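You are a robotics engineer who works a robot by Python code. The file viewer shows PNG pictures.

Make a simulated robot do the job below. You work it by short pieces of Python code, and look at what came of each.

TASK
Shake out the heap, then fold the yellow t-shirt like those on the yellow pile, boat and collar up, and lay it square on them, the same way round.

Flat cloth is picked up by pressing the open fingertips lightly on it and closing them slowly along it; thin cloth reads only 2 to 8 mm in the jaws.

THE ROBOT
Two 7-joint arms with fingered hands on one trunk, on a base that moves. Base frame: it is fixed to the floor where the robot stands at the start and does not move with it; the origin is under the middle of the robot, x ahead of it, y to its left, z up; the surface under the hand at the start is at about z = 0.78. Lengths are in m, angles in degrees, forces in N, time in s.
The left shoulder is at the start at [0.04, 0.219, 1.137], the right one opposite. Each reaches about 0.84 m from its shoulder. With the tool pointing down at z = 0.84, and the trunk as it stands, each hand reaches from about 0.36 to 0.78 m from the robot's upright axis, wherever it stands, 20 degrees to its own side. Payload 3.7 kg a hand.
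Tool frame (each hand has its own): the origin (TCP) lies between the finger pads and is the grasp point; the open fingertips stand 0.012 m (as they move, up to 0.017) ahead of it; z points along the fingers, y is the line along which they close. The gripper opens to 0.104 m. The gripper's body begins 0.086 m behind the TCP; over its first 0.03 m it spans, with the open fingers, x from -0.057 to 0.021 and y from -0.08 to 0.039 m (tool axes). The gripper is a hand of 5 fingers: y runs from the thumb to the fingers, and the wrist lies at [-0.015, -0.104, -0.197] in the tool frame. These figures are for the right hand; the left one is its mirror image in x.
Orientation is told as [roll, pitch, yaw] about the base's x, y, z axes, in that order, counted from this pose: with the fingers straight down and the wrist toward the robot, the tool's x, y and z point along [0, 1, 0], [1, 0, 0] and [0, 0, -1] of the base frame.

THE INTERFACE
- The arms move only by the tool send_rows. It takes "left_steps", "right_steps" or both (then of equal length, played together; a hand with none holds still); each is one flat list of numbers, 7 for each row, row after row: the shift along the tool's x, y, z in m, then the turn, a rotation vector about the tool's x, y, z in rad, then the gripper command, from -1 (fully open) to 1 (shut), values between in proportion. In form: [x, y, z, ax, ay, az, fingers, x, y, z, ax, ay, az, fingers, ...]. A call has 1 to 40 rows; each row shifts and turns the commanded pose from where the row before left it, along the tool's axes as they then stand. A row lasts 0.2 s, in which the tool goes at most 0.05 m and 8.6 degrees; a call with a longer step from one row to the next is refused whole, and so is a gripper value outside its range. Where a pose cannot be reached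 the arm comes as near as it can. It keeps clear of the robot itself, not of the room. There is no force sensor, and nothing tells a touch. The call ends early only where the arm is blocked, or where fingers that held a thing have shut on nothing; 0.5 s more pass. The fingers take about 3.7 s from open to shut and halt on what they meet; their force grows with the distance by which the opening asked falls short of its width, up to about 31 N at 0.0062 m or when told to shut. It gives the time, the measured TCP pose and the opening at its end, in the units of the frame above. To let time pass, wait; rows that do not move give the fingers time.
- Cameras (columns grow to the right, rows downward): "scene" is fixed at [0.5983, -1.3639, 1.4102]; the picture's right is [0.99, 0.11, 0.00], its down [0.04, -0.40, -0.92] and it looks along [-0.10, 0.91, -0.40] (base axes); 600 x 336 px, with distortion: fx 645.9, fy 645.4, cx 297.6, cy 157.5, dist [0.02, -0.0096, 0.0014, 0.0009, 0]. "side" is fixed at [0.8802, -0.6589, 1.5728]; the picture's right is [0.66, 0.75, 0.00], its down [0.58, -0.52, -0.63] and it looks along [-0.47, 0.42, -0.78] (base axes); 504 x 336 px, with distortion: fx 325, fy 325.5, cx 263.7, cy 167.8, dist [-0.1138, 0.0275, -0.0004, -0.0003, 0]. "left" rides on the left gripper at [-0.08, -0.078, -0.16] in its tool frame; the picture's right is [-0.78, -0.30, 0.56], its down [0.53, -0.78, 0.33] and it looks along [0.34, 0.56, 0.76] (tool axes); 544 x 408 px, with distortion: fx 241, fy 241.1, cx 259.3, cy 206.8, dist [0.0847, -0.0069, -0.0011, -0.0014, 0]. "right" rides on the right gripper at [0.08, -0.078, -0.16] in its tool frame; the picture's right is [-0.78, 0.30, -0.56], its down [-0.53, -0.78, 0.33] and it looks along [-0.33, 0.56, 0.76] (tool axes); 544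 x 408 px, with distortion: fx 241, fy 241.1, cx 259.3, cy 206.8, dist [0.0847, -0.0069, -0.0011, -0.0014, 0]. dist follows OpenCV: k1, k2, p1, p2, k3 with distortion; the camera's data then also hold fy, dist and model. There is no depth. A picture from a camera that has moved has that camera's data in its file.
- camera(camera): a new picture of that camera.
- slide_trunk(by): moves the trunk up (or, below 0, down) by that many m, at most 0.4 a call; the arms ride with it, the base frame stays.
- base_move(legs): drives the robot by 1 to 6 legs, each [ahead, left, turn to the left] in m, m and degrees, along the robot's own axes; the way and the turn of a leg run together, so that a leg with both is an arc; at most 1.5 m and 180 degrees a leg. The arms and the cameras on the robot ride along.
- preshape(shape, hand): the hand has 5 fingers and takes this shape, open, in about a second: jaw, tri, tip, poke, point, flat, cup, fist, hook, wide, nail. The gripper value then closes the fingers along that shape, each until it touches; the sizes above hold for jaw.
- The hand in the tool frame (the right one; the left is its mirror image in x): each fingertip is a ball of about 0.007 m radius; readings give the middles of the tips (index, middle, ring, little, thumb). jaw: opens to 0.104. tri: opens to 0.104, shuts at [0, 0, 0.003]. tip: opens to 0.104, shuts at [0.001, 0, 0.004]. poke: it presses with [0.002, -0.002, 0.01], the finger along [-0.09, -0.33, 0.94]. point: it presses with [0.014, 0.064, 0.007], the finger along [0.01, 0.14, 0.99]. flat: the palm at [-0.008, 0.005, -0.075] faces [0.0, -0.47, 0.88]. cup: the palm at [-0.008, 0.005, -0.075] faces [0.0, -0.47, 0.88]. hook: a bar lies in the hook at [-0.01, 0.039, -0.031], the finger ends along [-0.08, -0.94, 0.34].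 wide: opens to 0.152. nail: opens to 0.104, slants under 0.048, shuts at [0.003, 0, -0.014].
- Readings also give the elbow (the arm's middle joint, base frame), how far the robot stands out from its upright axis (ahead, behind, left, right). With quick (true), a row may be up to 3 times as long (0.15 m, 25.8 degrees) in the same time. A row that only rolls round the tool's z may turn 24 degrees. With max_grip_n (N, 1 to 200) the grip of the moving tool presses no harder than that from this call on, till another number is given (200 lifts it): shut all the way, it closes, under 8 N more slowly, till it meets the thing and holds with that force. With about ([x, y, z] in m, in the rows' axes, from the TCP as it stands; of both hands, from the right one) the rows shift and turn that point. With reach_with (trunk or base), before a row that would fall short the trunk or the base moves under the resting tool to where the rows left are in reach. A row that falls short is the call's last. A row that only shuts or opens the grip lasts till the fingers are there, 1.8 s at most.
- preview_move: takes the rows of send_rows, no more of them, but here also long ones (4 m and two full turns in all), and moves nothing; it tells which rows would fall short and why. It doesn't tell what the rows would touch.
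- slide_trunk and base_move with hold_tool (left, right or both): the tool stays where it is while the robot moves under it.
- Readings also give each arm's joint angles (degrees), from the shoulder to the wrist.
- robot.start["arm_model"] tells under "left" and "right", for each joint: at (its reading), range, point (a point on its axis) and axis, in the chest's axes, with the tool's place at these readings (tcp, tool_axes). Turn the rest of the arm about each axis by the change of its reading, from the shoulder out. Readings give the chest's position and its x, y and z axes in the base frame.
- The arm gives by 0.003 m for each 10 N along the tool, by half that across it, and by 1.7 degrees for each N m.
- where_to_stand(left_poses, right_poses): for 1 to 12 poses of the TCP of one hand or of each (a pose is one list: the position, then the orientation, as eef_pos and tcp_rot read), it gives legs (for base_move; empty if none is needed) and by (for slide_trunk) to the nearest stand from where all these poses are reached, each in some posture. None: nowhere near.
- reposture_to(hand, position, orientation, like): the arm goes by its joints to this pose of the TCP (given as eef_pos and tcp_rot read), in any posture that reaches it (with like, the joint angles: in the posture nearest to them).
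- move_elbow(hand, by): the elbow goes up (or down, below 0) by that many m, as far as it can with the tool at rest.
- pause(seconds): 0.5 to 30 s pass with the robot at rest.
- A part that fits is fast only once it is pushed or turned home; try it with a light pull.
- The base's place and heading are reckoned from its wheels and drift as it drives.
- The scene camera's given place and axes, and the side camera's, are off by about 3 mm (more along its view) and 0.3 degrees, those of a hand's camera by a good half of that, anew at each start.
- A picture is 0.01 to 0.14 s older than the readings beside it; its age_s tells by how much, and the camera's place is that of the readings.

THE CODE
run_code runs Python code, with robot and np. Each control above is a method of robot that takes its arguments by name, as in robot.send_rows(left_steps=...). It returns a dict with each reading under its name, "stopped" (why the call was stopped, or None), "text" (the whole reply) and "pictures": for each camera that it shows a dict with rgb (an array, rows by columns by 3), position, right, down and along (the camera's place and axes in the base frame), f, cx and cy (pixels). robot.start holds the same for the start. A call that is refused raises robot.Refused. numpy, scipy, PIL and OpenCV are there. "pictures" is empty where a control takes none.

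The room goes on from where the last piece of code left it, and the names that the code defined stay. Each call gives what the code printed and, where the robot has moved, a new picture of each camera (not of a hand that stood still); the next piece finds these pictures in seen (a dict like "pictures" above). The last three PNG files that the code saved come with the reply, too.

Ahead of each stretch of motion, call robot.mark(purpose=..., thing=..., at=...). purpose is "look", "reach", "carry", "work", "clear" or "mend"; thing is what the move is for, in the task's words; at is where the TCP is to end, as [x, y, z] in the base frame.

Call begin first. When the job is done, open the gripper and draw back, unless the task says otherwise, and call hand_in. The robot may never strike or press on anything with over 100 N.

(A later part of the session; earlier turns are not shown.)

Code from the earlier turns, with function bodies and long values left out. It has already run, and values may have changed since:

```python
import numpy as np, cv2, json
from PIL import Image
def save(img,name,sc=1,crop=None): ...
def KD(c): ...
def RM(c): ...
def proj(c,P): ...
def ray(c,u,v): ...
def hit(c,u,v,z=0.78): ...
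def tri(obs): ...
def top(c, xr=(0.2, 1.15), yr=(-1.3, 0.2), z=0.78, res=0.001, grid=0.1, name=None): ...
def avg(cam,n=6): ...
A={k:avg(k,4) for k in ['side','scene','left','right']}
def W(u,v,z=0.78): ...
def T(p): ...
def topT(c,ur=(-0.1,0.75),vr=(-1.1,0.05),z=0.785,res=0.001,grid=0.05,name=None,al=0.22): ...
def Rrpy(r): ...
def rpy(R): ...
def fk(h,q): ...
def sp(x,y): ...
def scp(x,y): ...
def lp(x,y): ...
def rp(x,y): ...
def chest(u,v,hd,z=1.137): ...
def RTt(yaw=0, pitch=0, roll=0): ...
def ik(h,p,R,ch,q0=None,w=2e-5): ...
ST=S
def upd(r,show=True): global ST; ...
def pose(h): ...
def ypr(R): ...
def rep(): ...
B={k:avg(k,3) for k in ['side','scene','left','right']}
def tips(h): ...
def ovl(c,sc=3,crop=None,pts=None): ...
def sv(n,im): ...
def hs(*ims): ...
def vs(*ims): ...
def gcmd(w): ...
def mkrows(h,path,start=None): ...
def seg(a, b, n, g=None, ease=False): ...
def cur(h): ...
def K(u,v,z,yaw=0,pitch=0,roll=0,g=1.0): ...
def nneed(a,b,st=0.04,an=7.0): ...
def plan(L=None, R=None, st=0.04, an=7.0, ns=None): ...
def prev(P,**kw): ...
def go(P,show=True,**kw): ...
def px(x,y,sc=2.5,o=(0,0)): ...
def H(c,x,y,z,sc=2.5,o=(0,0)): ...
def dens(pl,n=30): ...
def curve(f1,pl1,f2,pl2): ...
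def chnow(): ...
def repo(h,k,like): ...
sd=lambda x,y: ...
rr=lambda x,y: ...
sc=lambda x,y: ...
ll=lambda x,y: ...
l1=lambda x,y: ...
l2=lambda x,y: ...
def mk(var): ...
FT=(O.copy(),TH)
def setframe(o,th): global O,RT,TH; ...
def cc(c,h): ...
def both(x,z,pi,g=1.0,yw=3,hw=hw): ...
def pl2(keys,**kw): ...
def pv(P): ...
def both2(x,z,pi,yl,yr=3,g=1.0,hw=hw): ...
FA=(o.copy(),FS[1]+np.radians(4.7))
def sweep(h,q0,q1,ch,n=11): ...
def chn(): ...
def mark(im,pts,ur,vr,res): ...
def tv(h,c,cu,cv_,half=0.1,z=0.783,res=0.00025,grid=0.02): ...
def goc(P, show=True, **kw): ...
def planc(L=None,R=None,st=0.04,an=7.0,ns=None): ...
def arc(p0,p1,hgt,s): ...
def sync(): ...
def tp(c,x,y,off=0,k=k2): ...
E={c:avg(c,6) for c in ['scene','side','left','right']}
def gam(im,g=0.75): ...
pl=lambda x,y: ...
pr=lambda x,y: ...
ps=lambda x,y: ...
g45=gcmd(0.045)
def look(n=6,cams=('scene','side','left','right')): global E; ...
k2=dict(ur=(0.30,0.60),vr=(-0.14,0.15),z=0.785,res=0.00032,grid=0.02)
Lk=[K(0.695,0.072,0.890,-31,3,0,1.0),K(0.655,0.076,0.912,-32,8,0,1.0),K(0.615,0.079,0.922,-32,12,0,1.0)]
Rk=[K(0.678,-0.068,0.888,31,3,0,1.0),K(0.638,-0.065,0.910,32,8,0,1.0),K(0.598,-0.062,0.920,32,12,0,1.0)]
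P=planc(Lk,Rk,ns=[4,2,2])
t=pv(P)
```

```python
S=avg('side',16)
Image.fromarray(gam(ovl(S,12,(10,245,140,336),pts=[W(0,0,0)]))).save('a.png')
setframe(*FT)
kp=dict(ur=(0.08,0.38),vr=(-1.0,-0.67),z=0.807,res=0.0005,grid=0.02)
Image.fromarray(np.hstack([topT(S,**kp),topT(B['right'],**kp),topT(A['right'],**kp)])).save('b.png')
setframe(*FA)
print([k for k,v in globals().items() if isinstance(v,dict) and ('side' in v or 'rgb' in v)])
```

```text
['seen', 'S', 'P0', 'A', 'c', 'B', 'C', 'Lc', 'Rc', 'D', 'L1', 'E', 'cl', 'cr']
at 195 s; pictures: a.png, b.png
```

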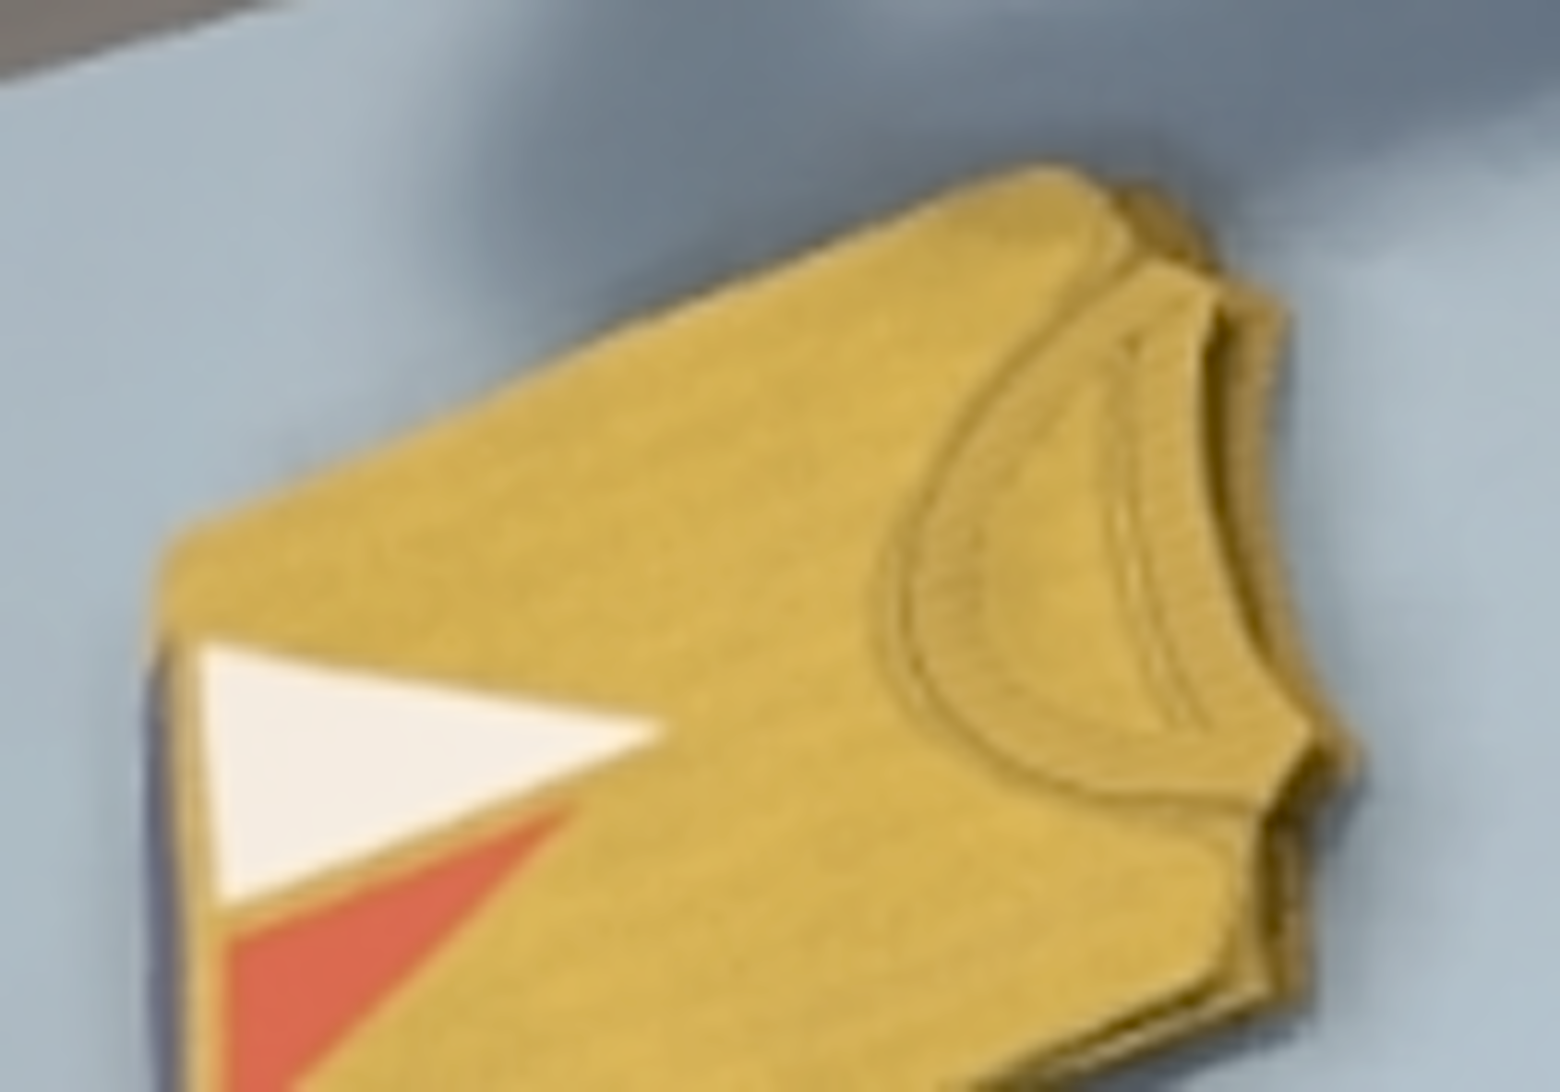

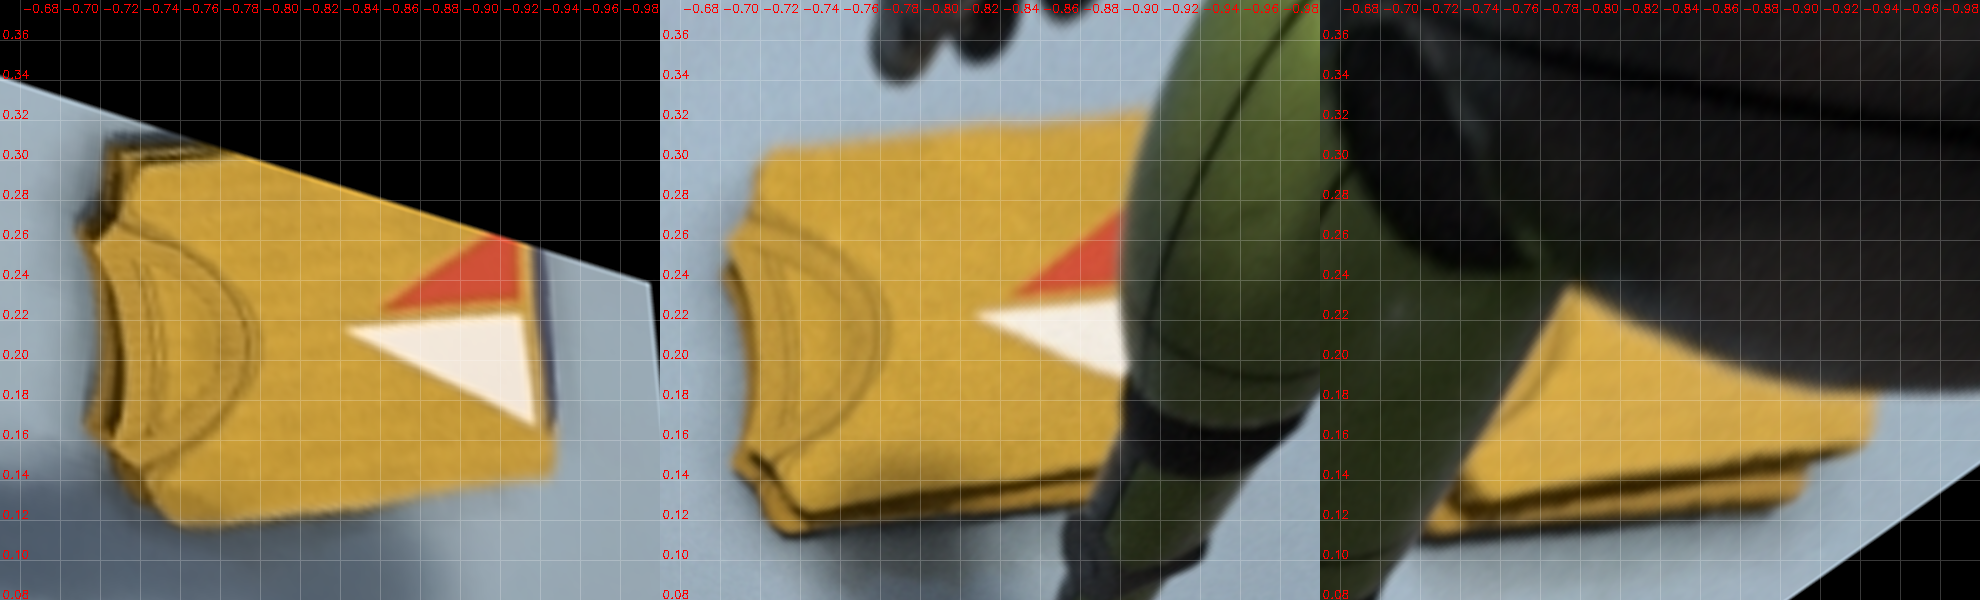

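```python
robot.mark(purpose='work',thing='hem of the yellow t-shirt',at=W(0.378,-0.056,0.826).tolist())
Lk=[K(0.440,0.084,0.892,-32,22,0,1.0),K(0.410,0.087,0.860,-32,30,0,1.0),K(0.394,0.088,0.832,-32,34,0,1.0)]
Rk=[K(0.425,-0.060,0.888,32,22,0,1.0),K(0.395,-0.057,0.855,32,30,0,1.0),K(0.379,-0.056,0.826,32,34,0,1.0)]
P=planc(Lk,Rk,ns=[3,3,3]); t=pv(P); print(t)
if 'every row' in t:
    goc(P)
    look(3)
    Image.fromarray(np.hstack([cv2.resize(E[h]['rgb'],None,fx=1.8,fy=1.8,interpolation=cv2.INTER_CUBIC) for h in ['left','right']])).save('b.png')
    Image.fromarray(gam(ovl(E['scene'],7,(200,160,430,310)))).save('c.png')
    Image.fromarray(np.hstack([topT(E['side'],**k2),topT(E['scene'],**k2)])).save('a.png')
```

```text
every row is in reach
t 197.1 stopped None base [-0.046  0.003] 19.5 chest z 1.1064
  left [0.3943 0.0881 0.8323] [-31.8  34.   -0.2] w 0.0022 q [14.5, 46.1, -42.1, 130.2, 5.4, -40.5, 40.8] elb [0.07 0.44 0.89]
  right [ 0.379  -0.0561  0.8261] [32.  34.2 -0.1] w 0.0026 q [58.6, 52.1, -97.1, 130.9, -20.0, -50.1, 87.6] elb [ 0.17 -0.45  1.  ]
at 197 s; pictures: scene, right, left, side, b.png, c.png, a.png
```

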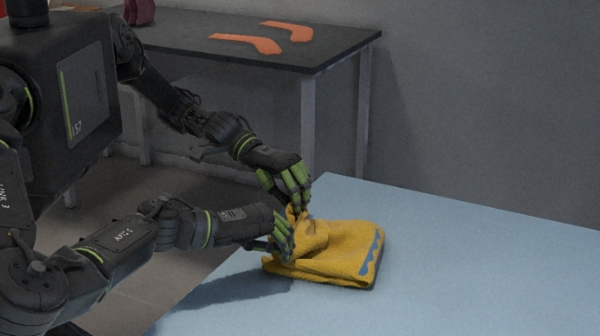

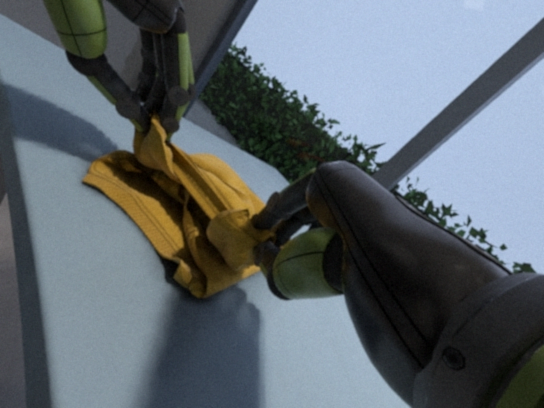

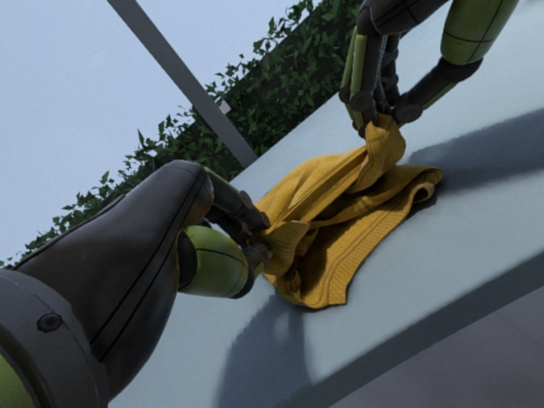

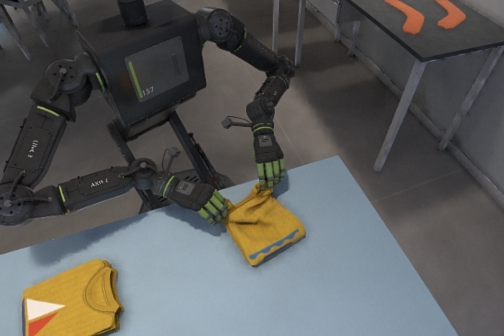

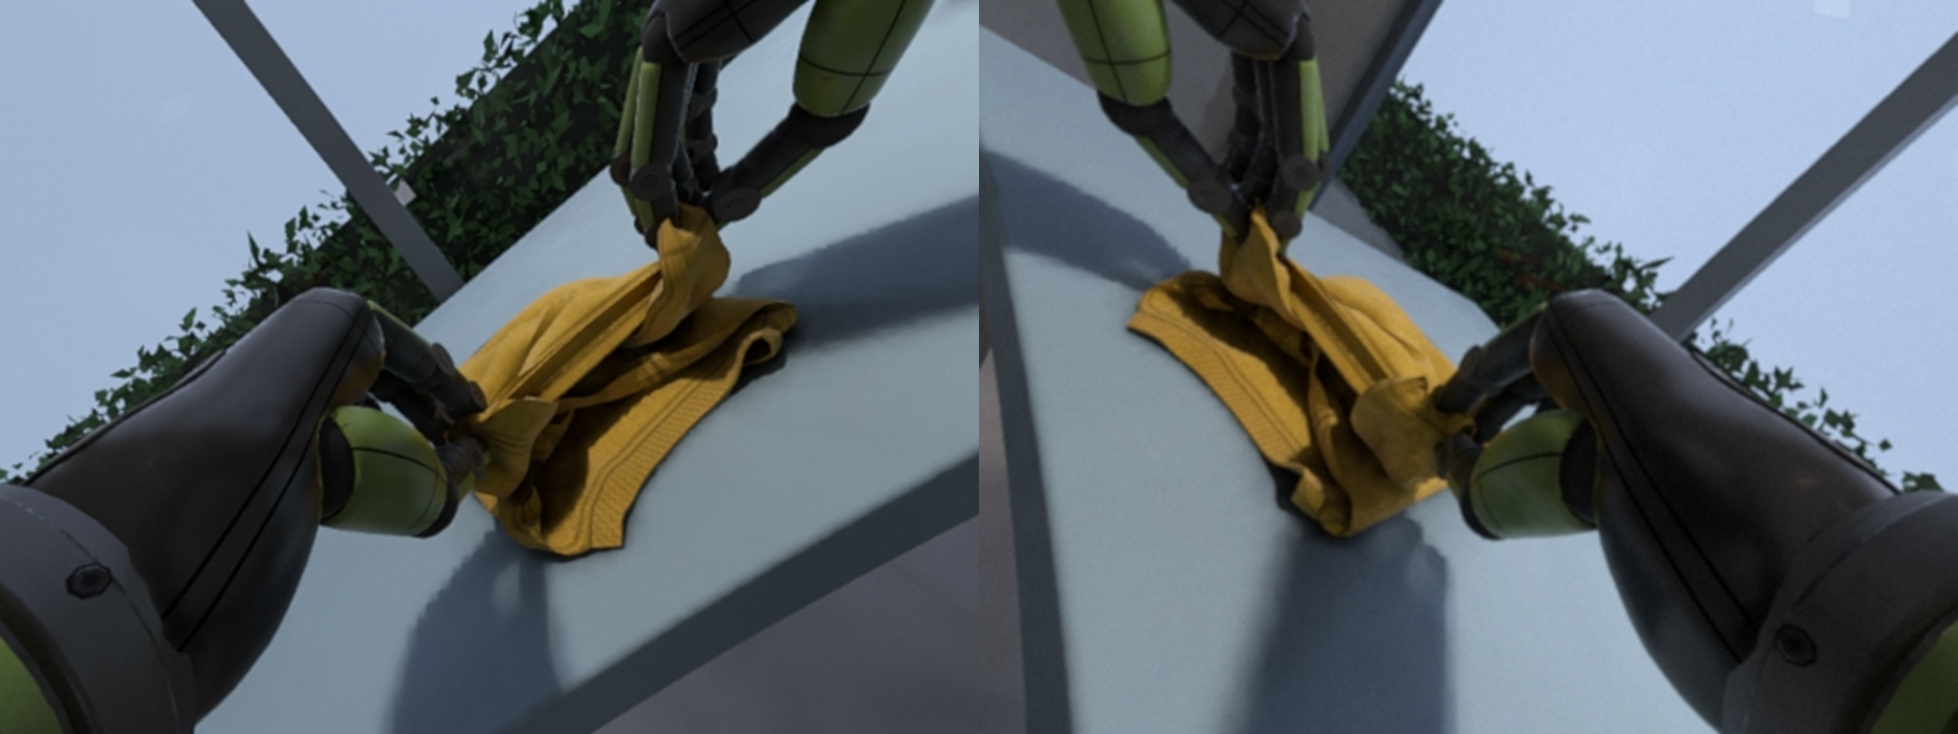

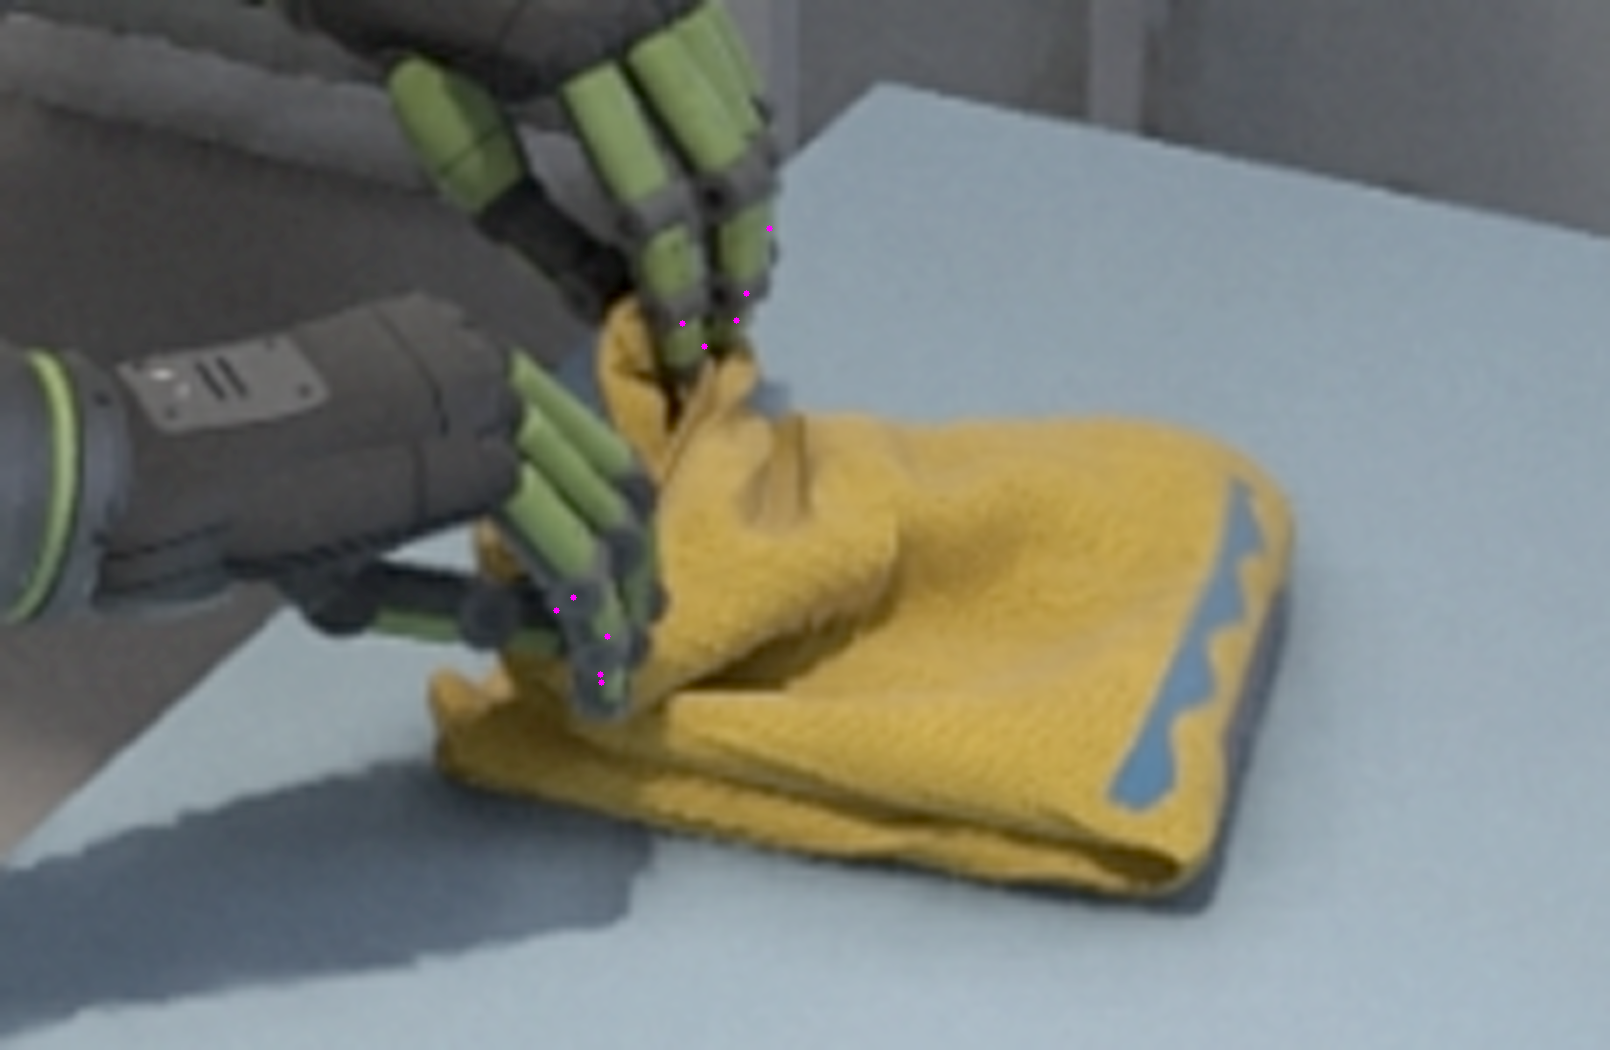

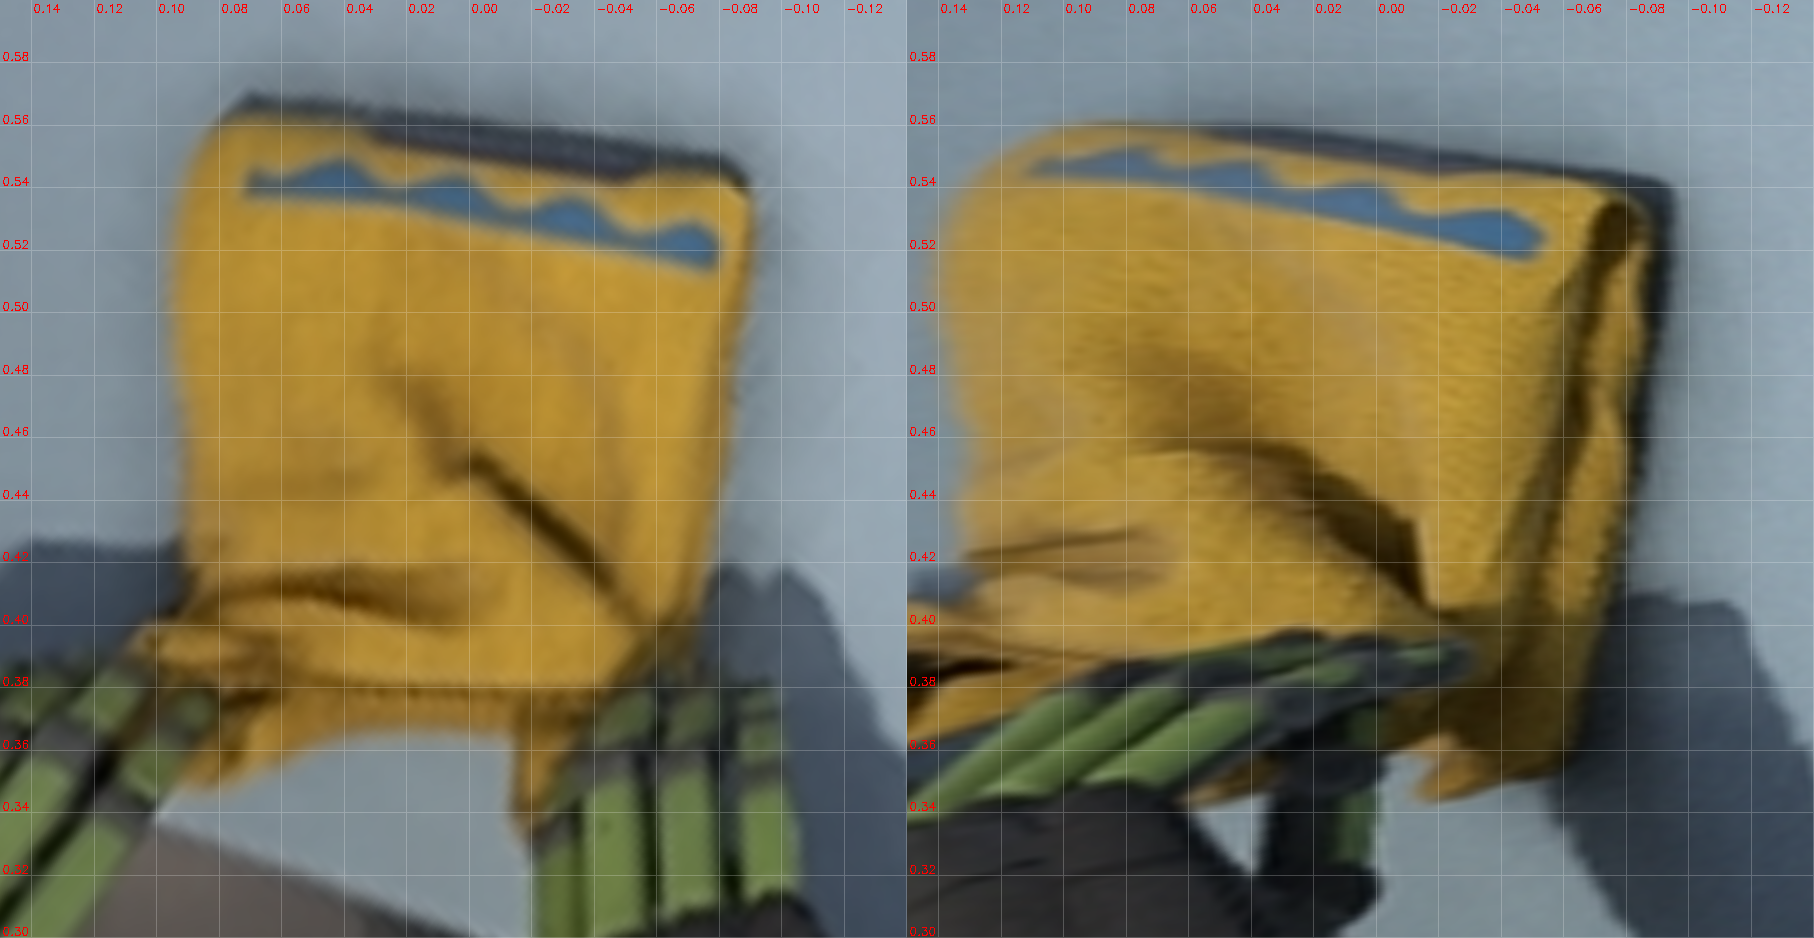

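```python
robot.mark(purpose='work',thing='hem of the yellow t-shirt',at=W(0.34,-0.064,0.84).tolist())
g55=gcmd(0.055)
Lk=[K(0.376,0.094,0.828,-32,28,0,gcmd(0.035)),K(0.352,0.098,0.824,-34,18,0,g45),K(0.352,0.098,0.845,-38,12,0,g55)]
Rk=[K(0.361,-0.062,0.822,32,28,0,gcmd(0.035)),K(0.337,-0.066,0.817,32,18,0,g45),K(0.337,-0.066,0.840,32,12,0,g55)]
P=planc(Lk,Rk,ns=[7,4,3]); t=pv(P); print(t)
if 'every row' in t:
    goc(P)
    look(4)
    Image.fromarray(np.hstack([cv2.resize(E[h]['rgb'],None,fx=1.8,fy=1.8,interpolation=cv2.INTER_CUBIC) for h in ['left','right']])).save('b.png')
    Image.fromarray(gam(ovl(E['scene'],7,(200,160,430,310)))).save('c.png')
    Image.fromarray(np.hstack([topT(E['side'],**k2),topT(E['scene'],**k2)])).save('a.png')
```

```text
every row is in reach
t 201.0 stopped None base [-0.046  0.003] 19.5 chest z 1.106
  left [0.3528 0.0981 0.8453] [-38.   12.1  -0.3] w 0.0538 q [34.2, 49.7, -48.4, 135.2, 37.2, -65.2, 32.2] elb [0.13 0.45 0.94]
  right [ 0.3368 -0.0664  0.8399] [31.9 11.9  0. ] w 0.0534 q [76.4, 49.4, -99.3, 138.0, 22.9, -62.1, 72.7] elb [ 0.2  -0.45  1.05]
at 201 s; pictures: scene, right, left, side, b.png, c.png, a.png
```

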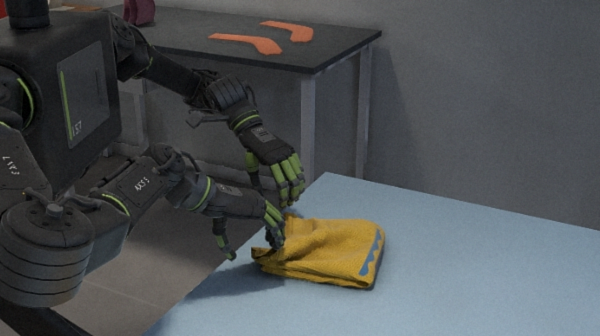

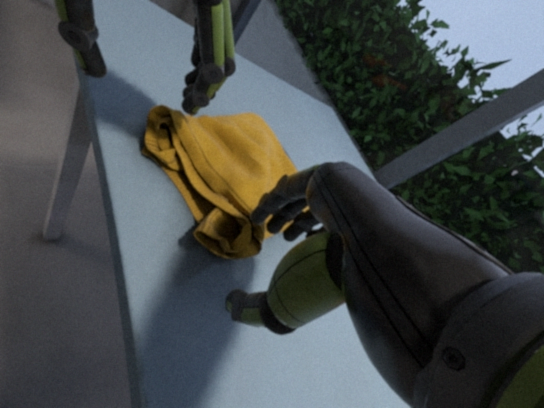

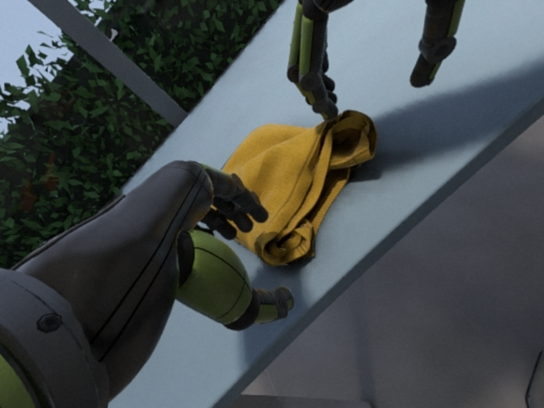

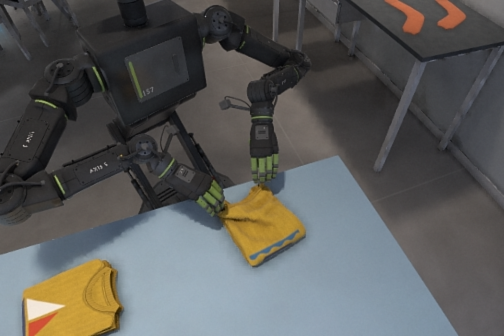

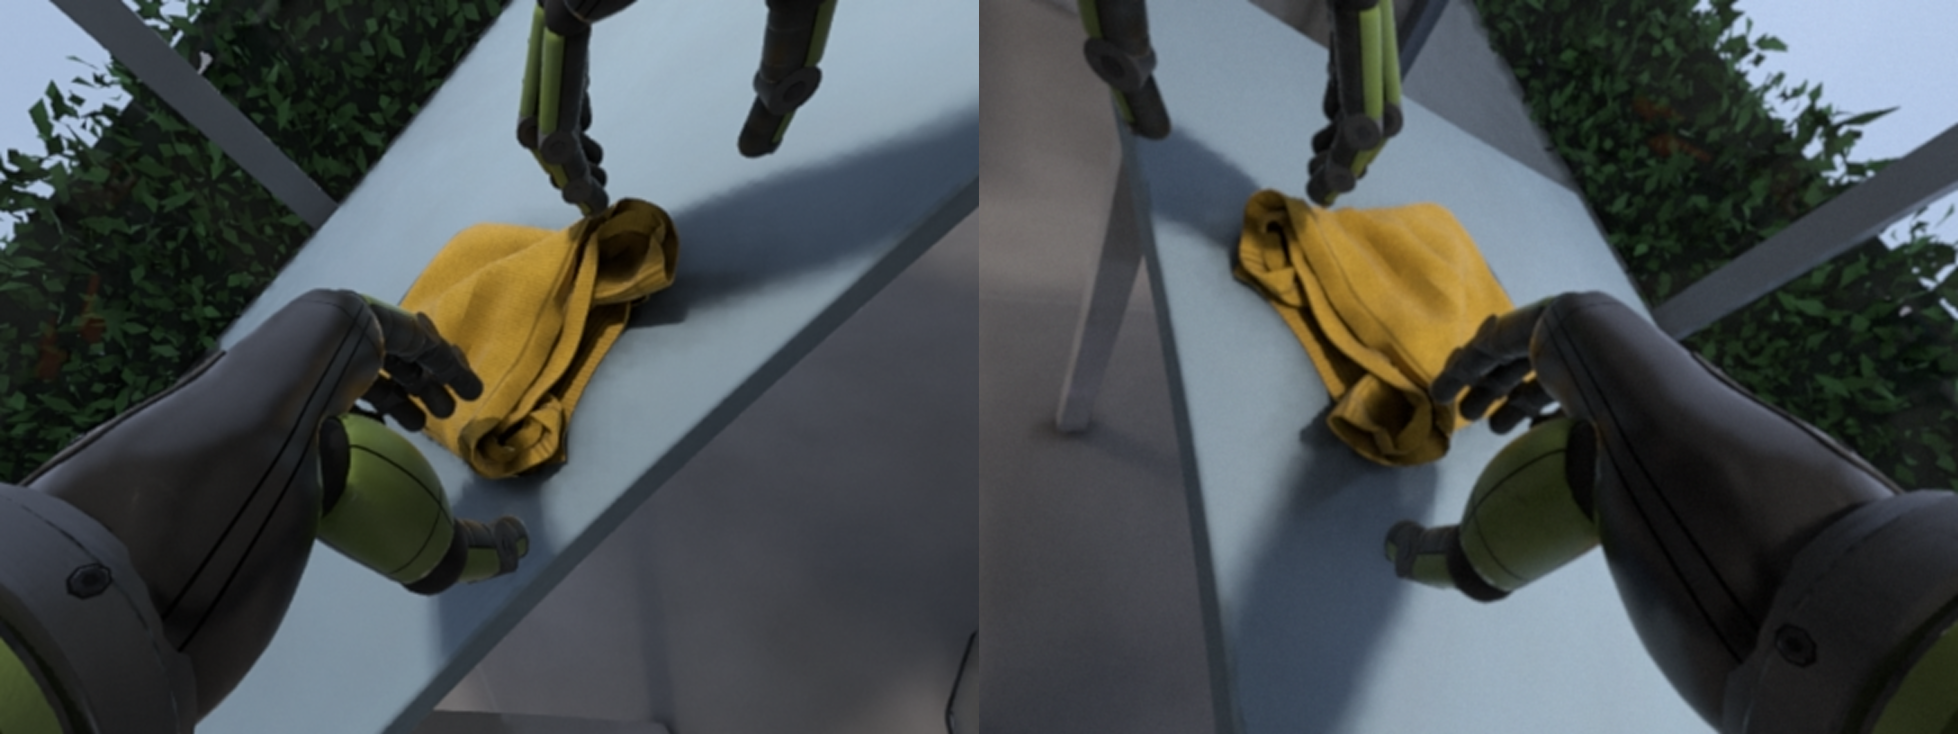

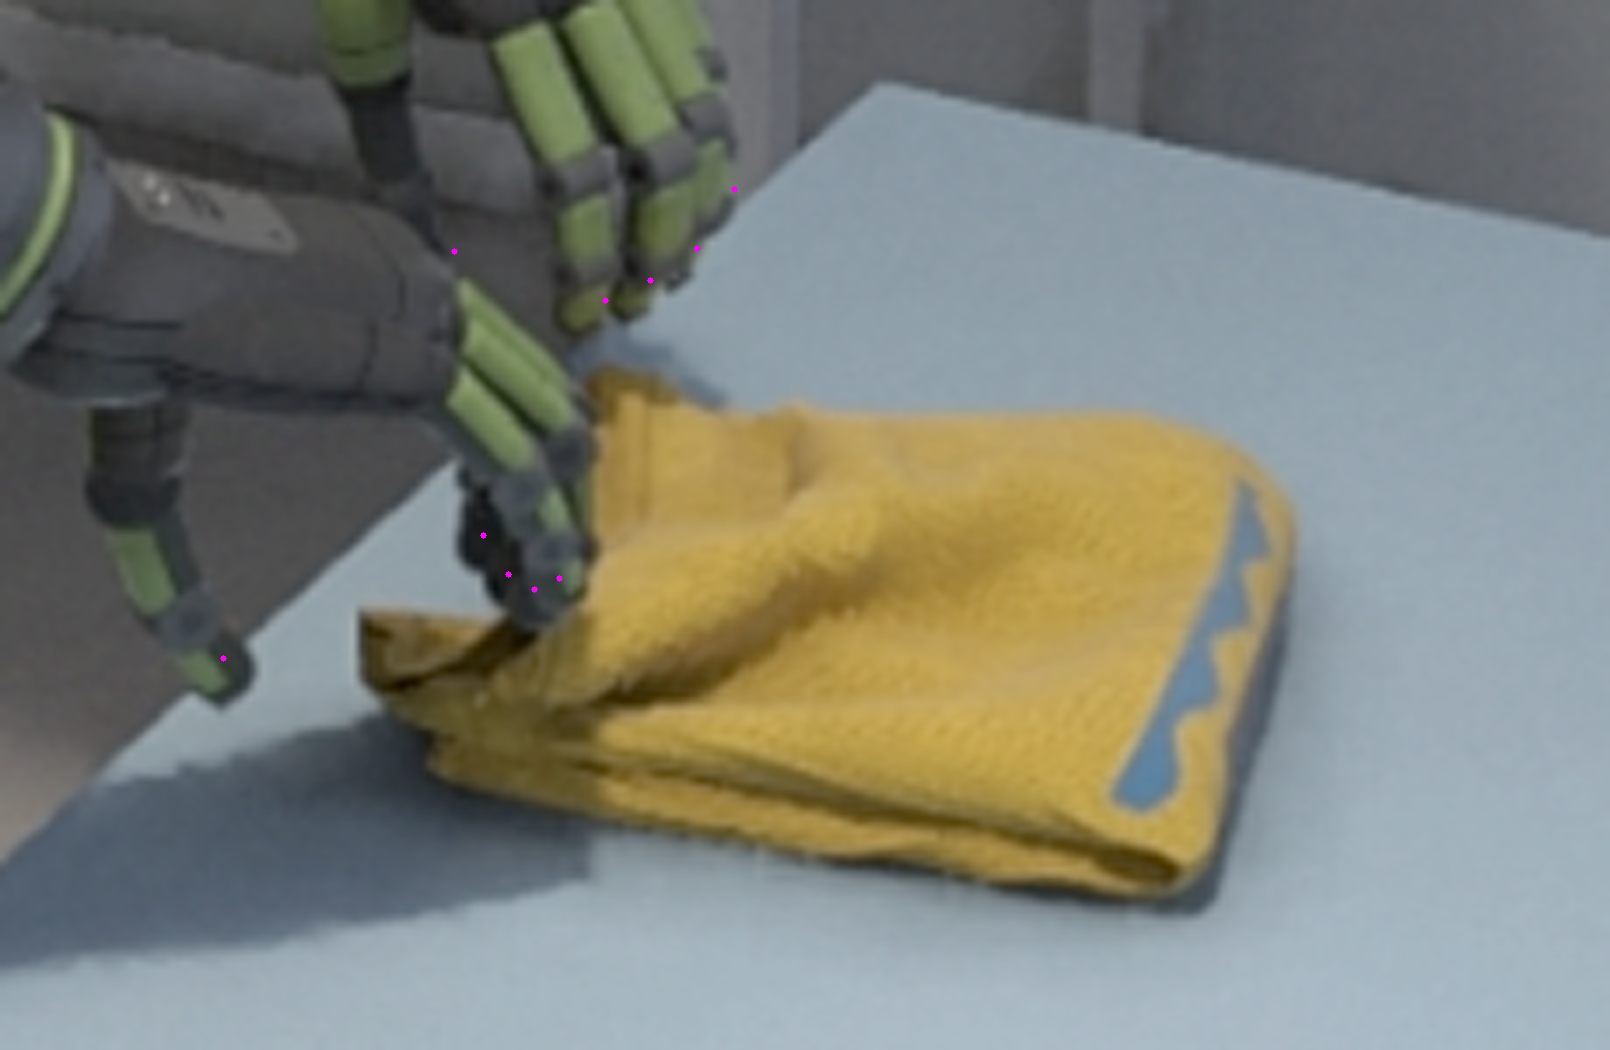

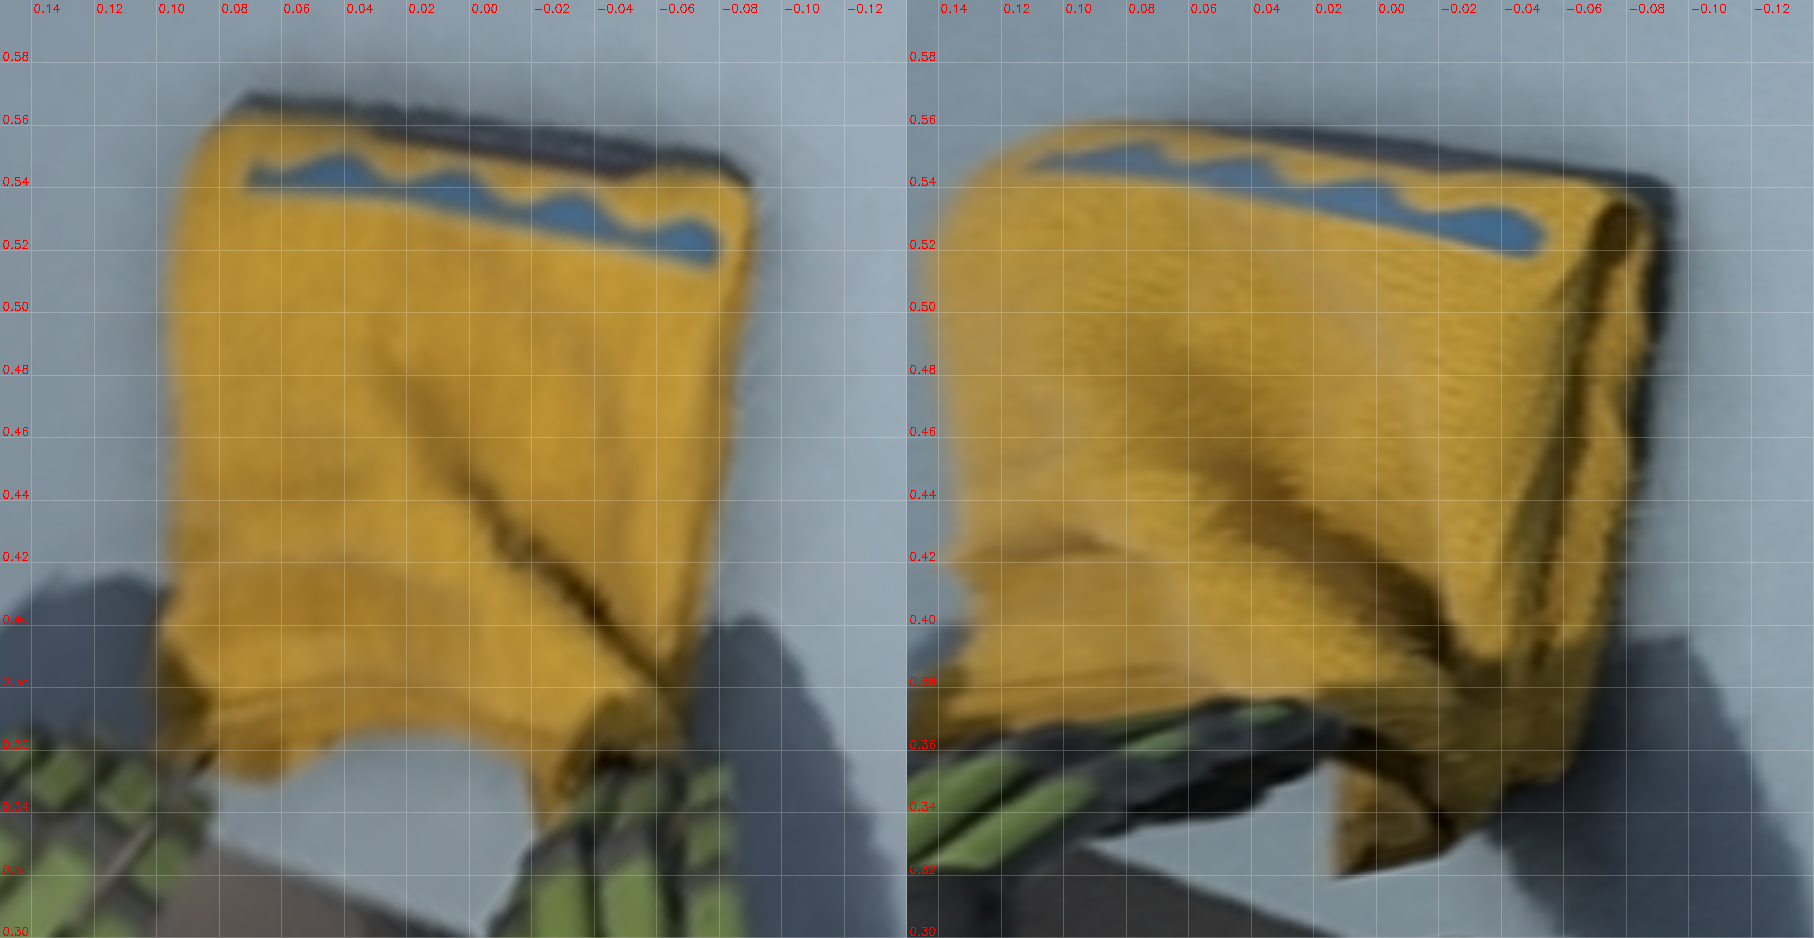

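```python
look(12)
Image.fromarray(gam(ovl(E['left'],9,(215,95,395,285),pts=[W(0,0,0)]),.6)).save('a.png')
Image.fromarray(gam(ovl(E['right'],9,(120,90,310,280),pts=[W(0,0,0)]),.6)).save('b.png')
Image.fromarray(gam(ovl(E['side'],12,(200,170,320,275),pts=[W(0,0,0)]),.7)).save('c.png')
```

```text
at 201 s; pictures: a.png, b.png, c.png
```

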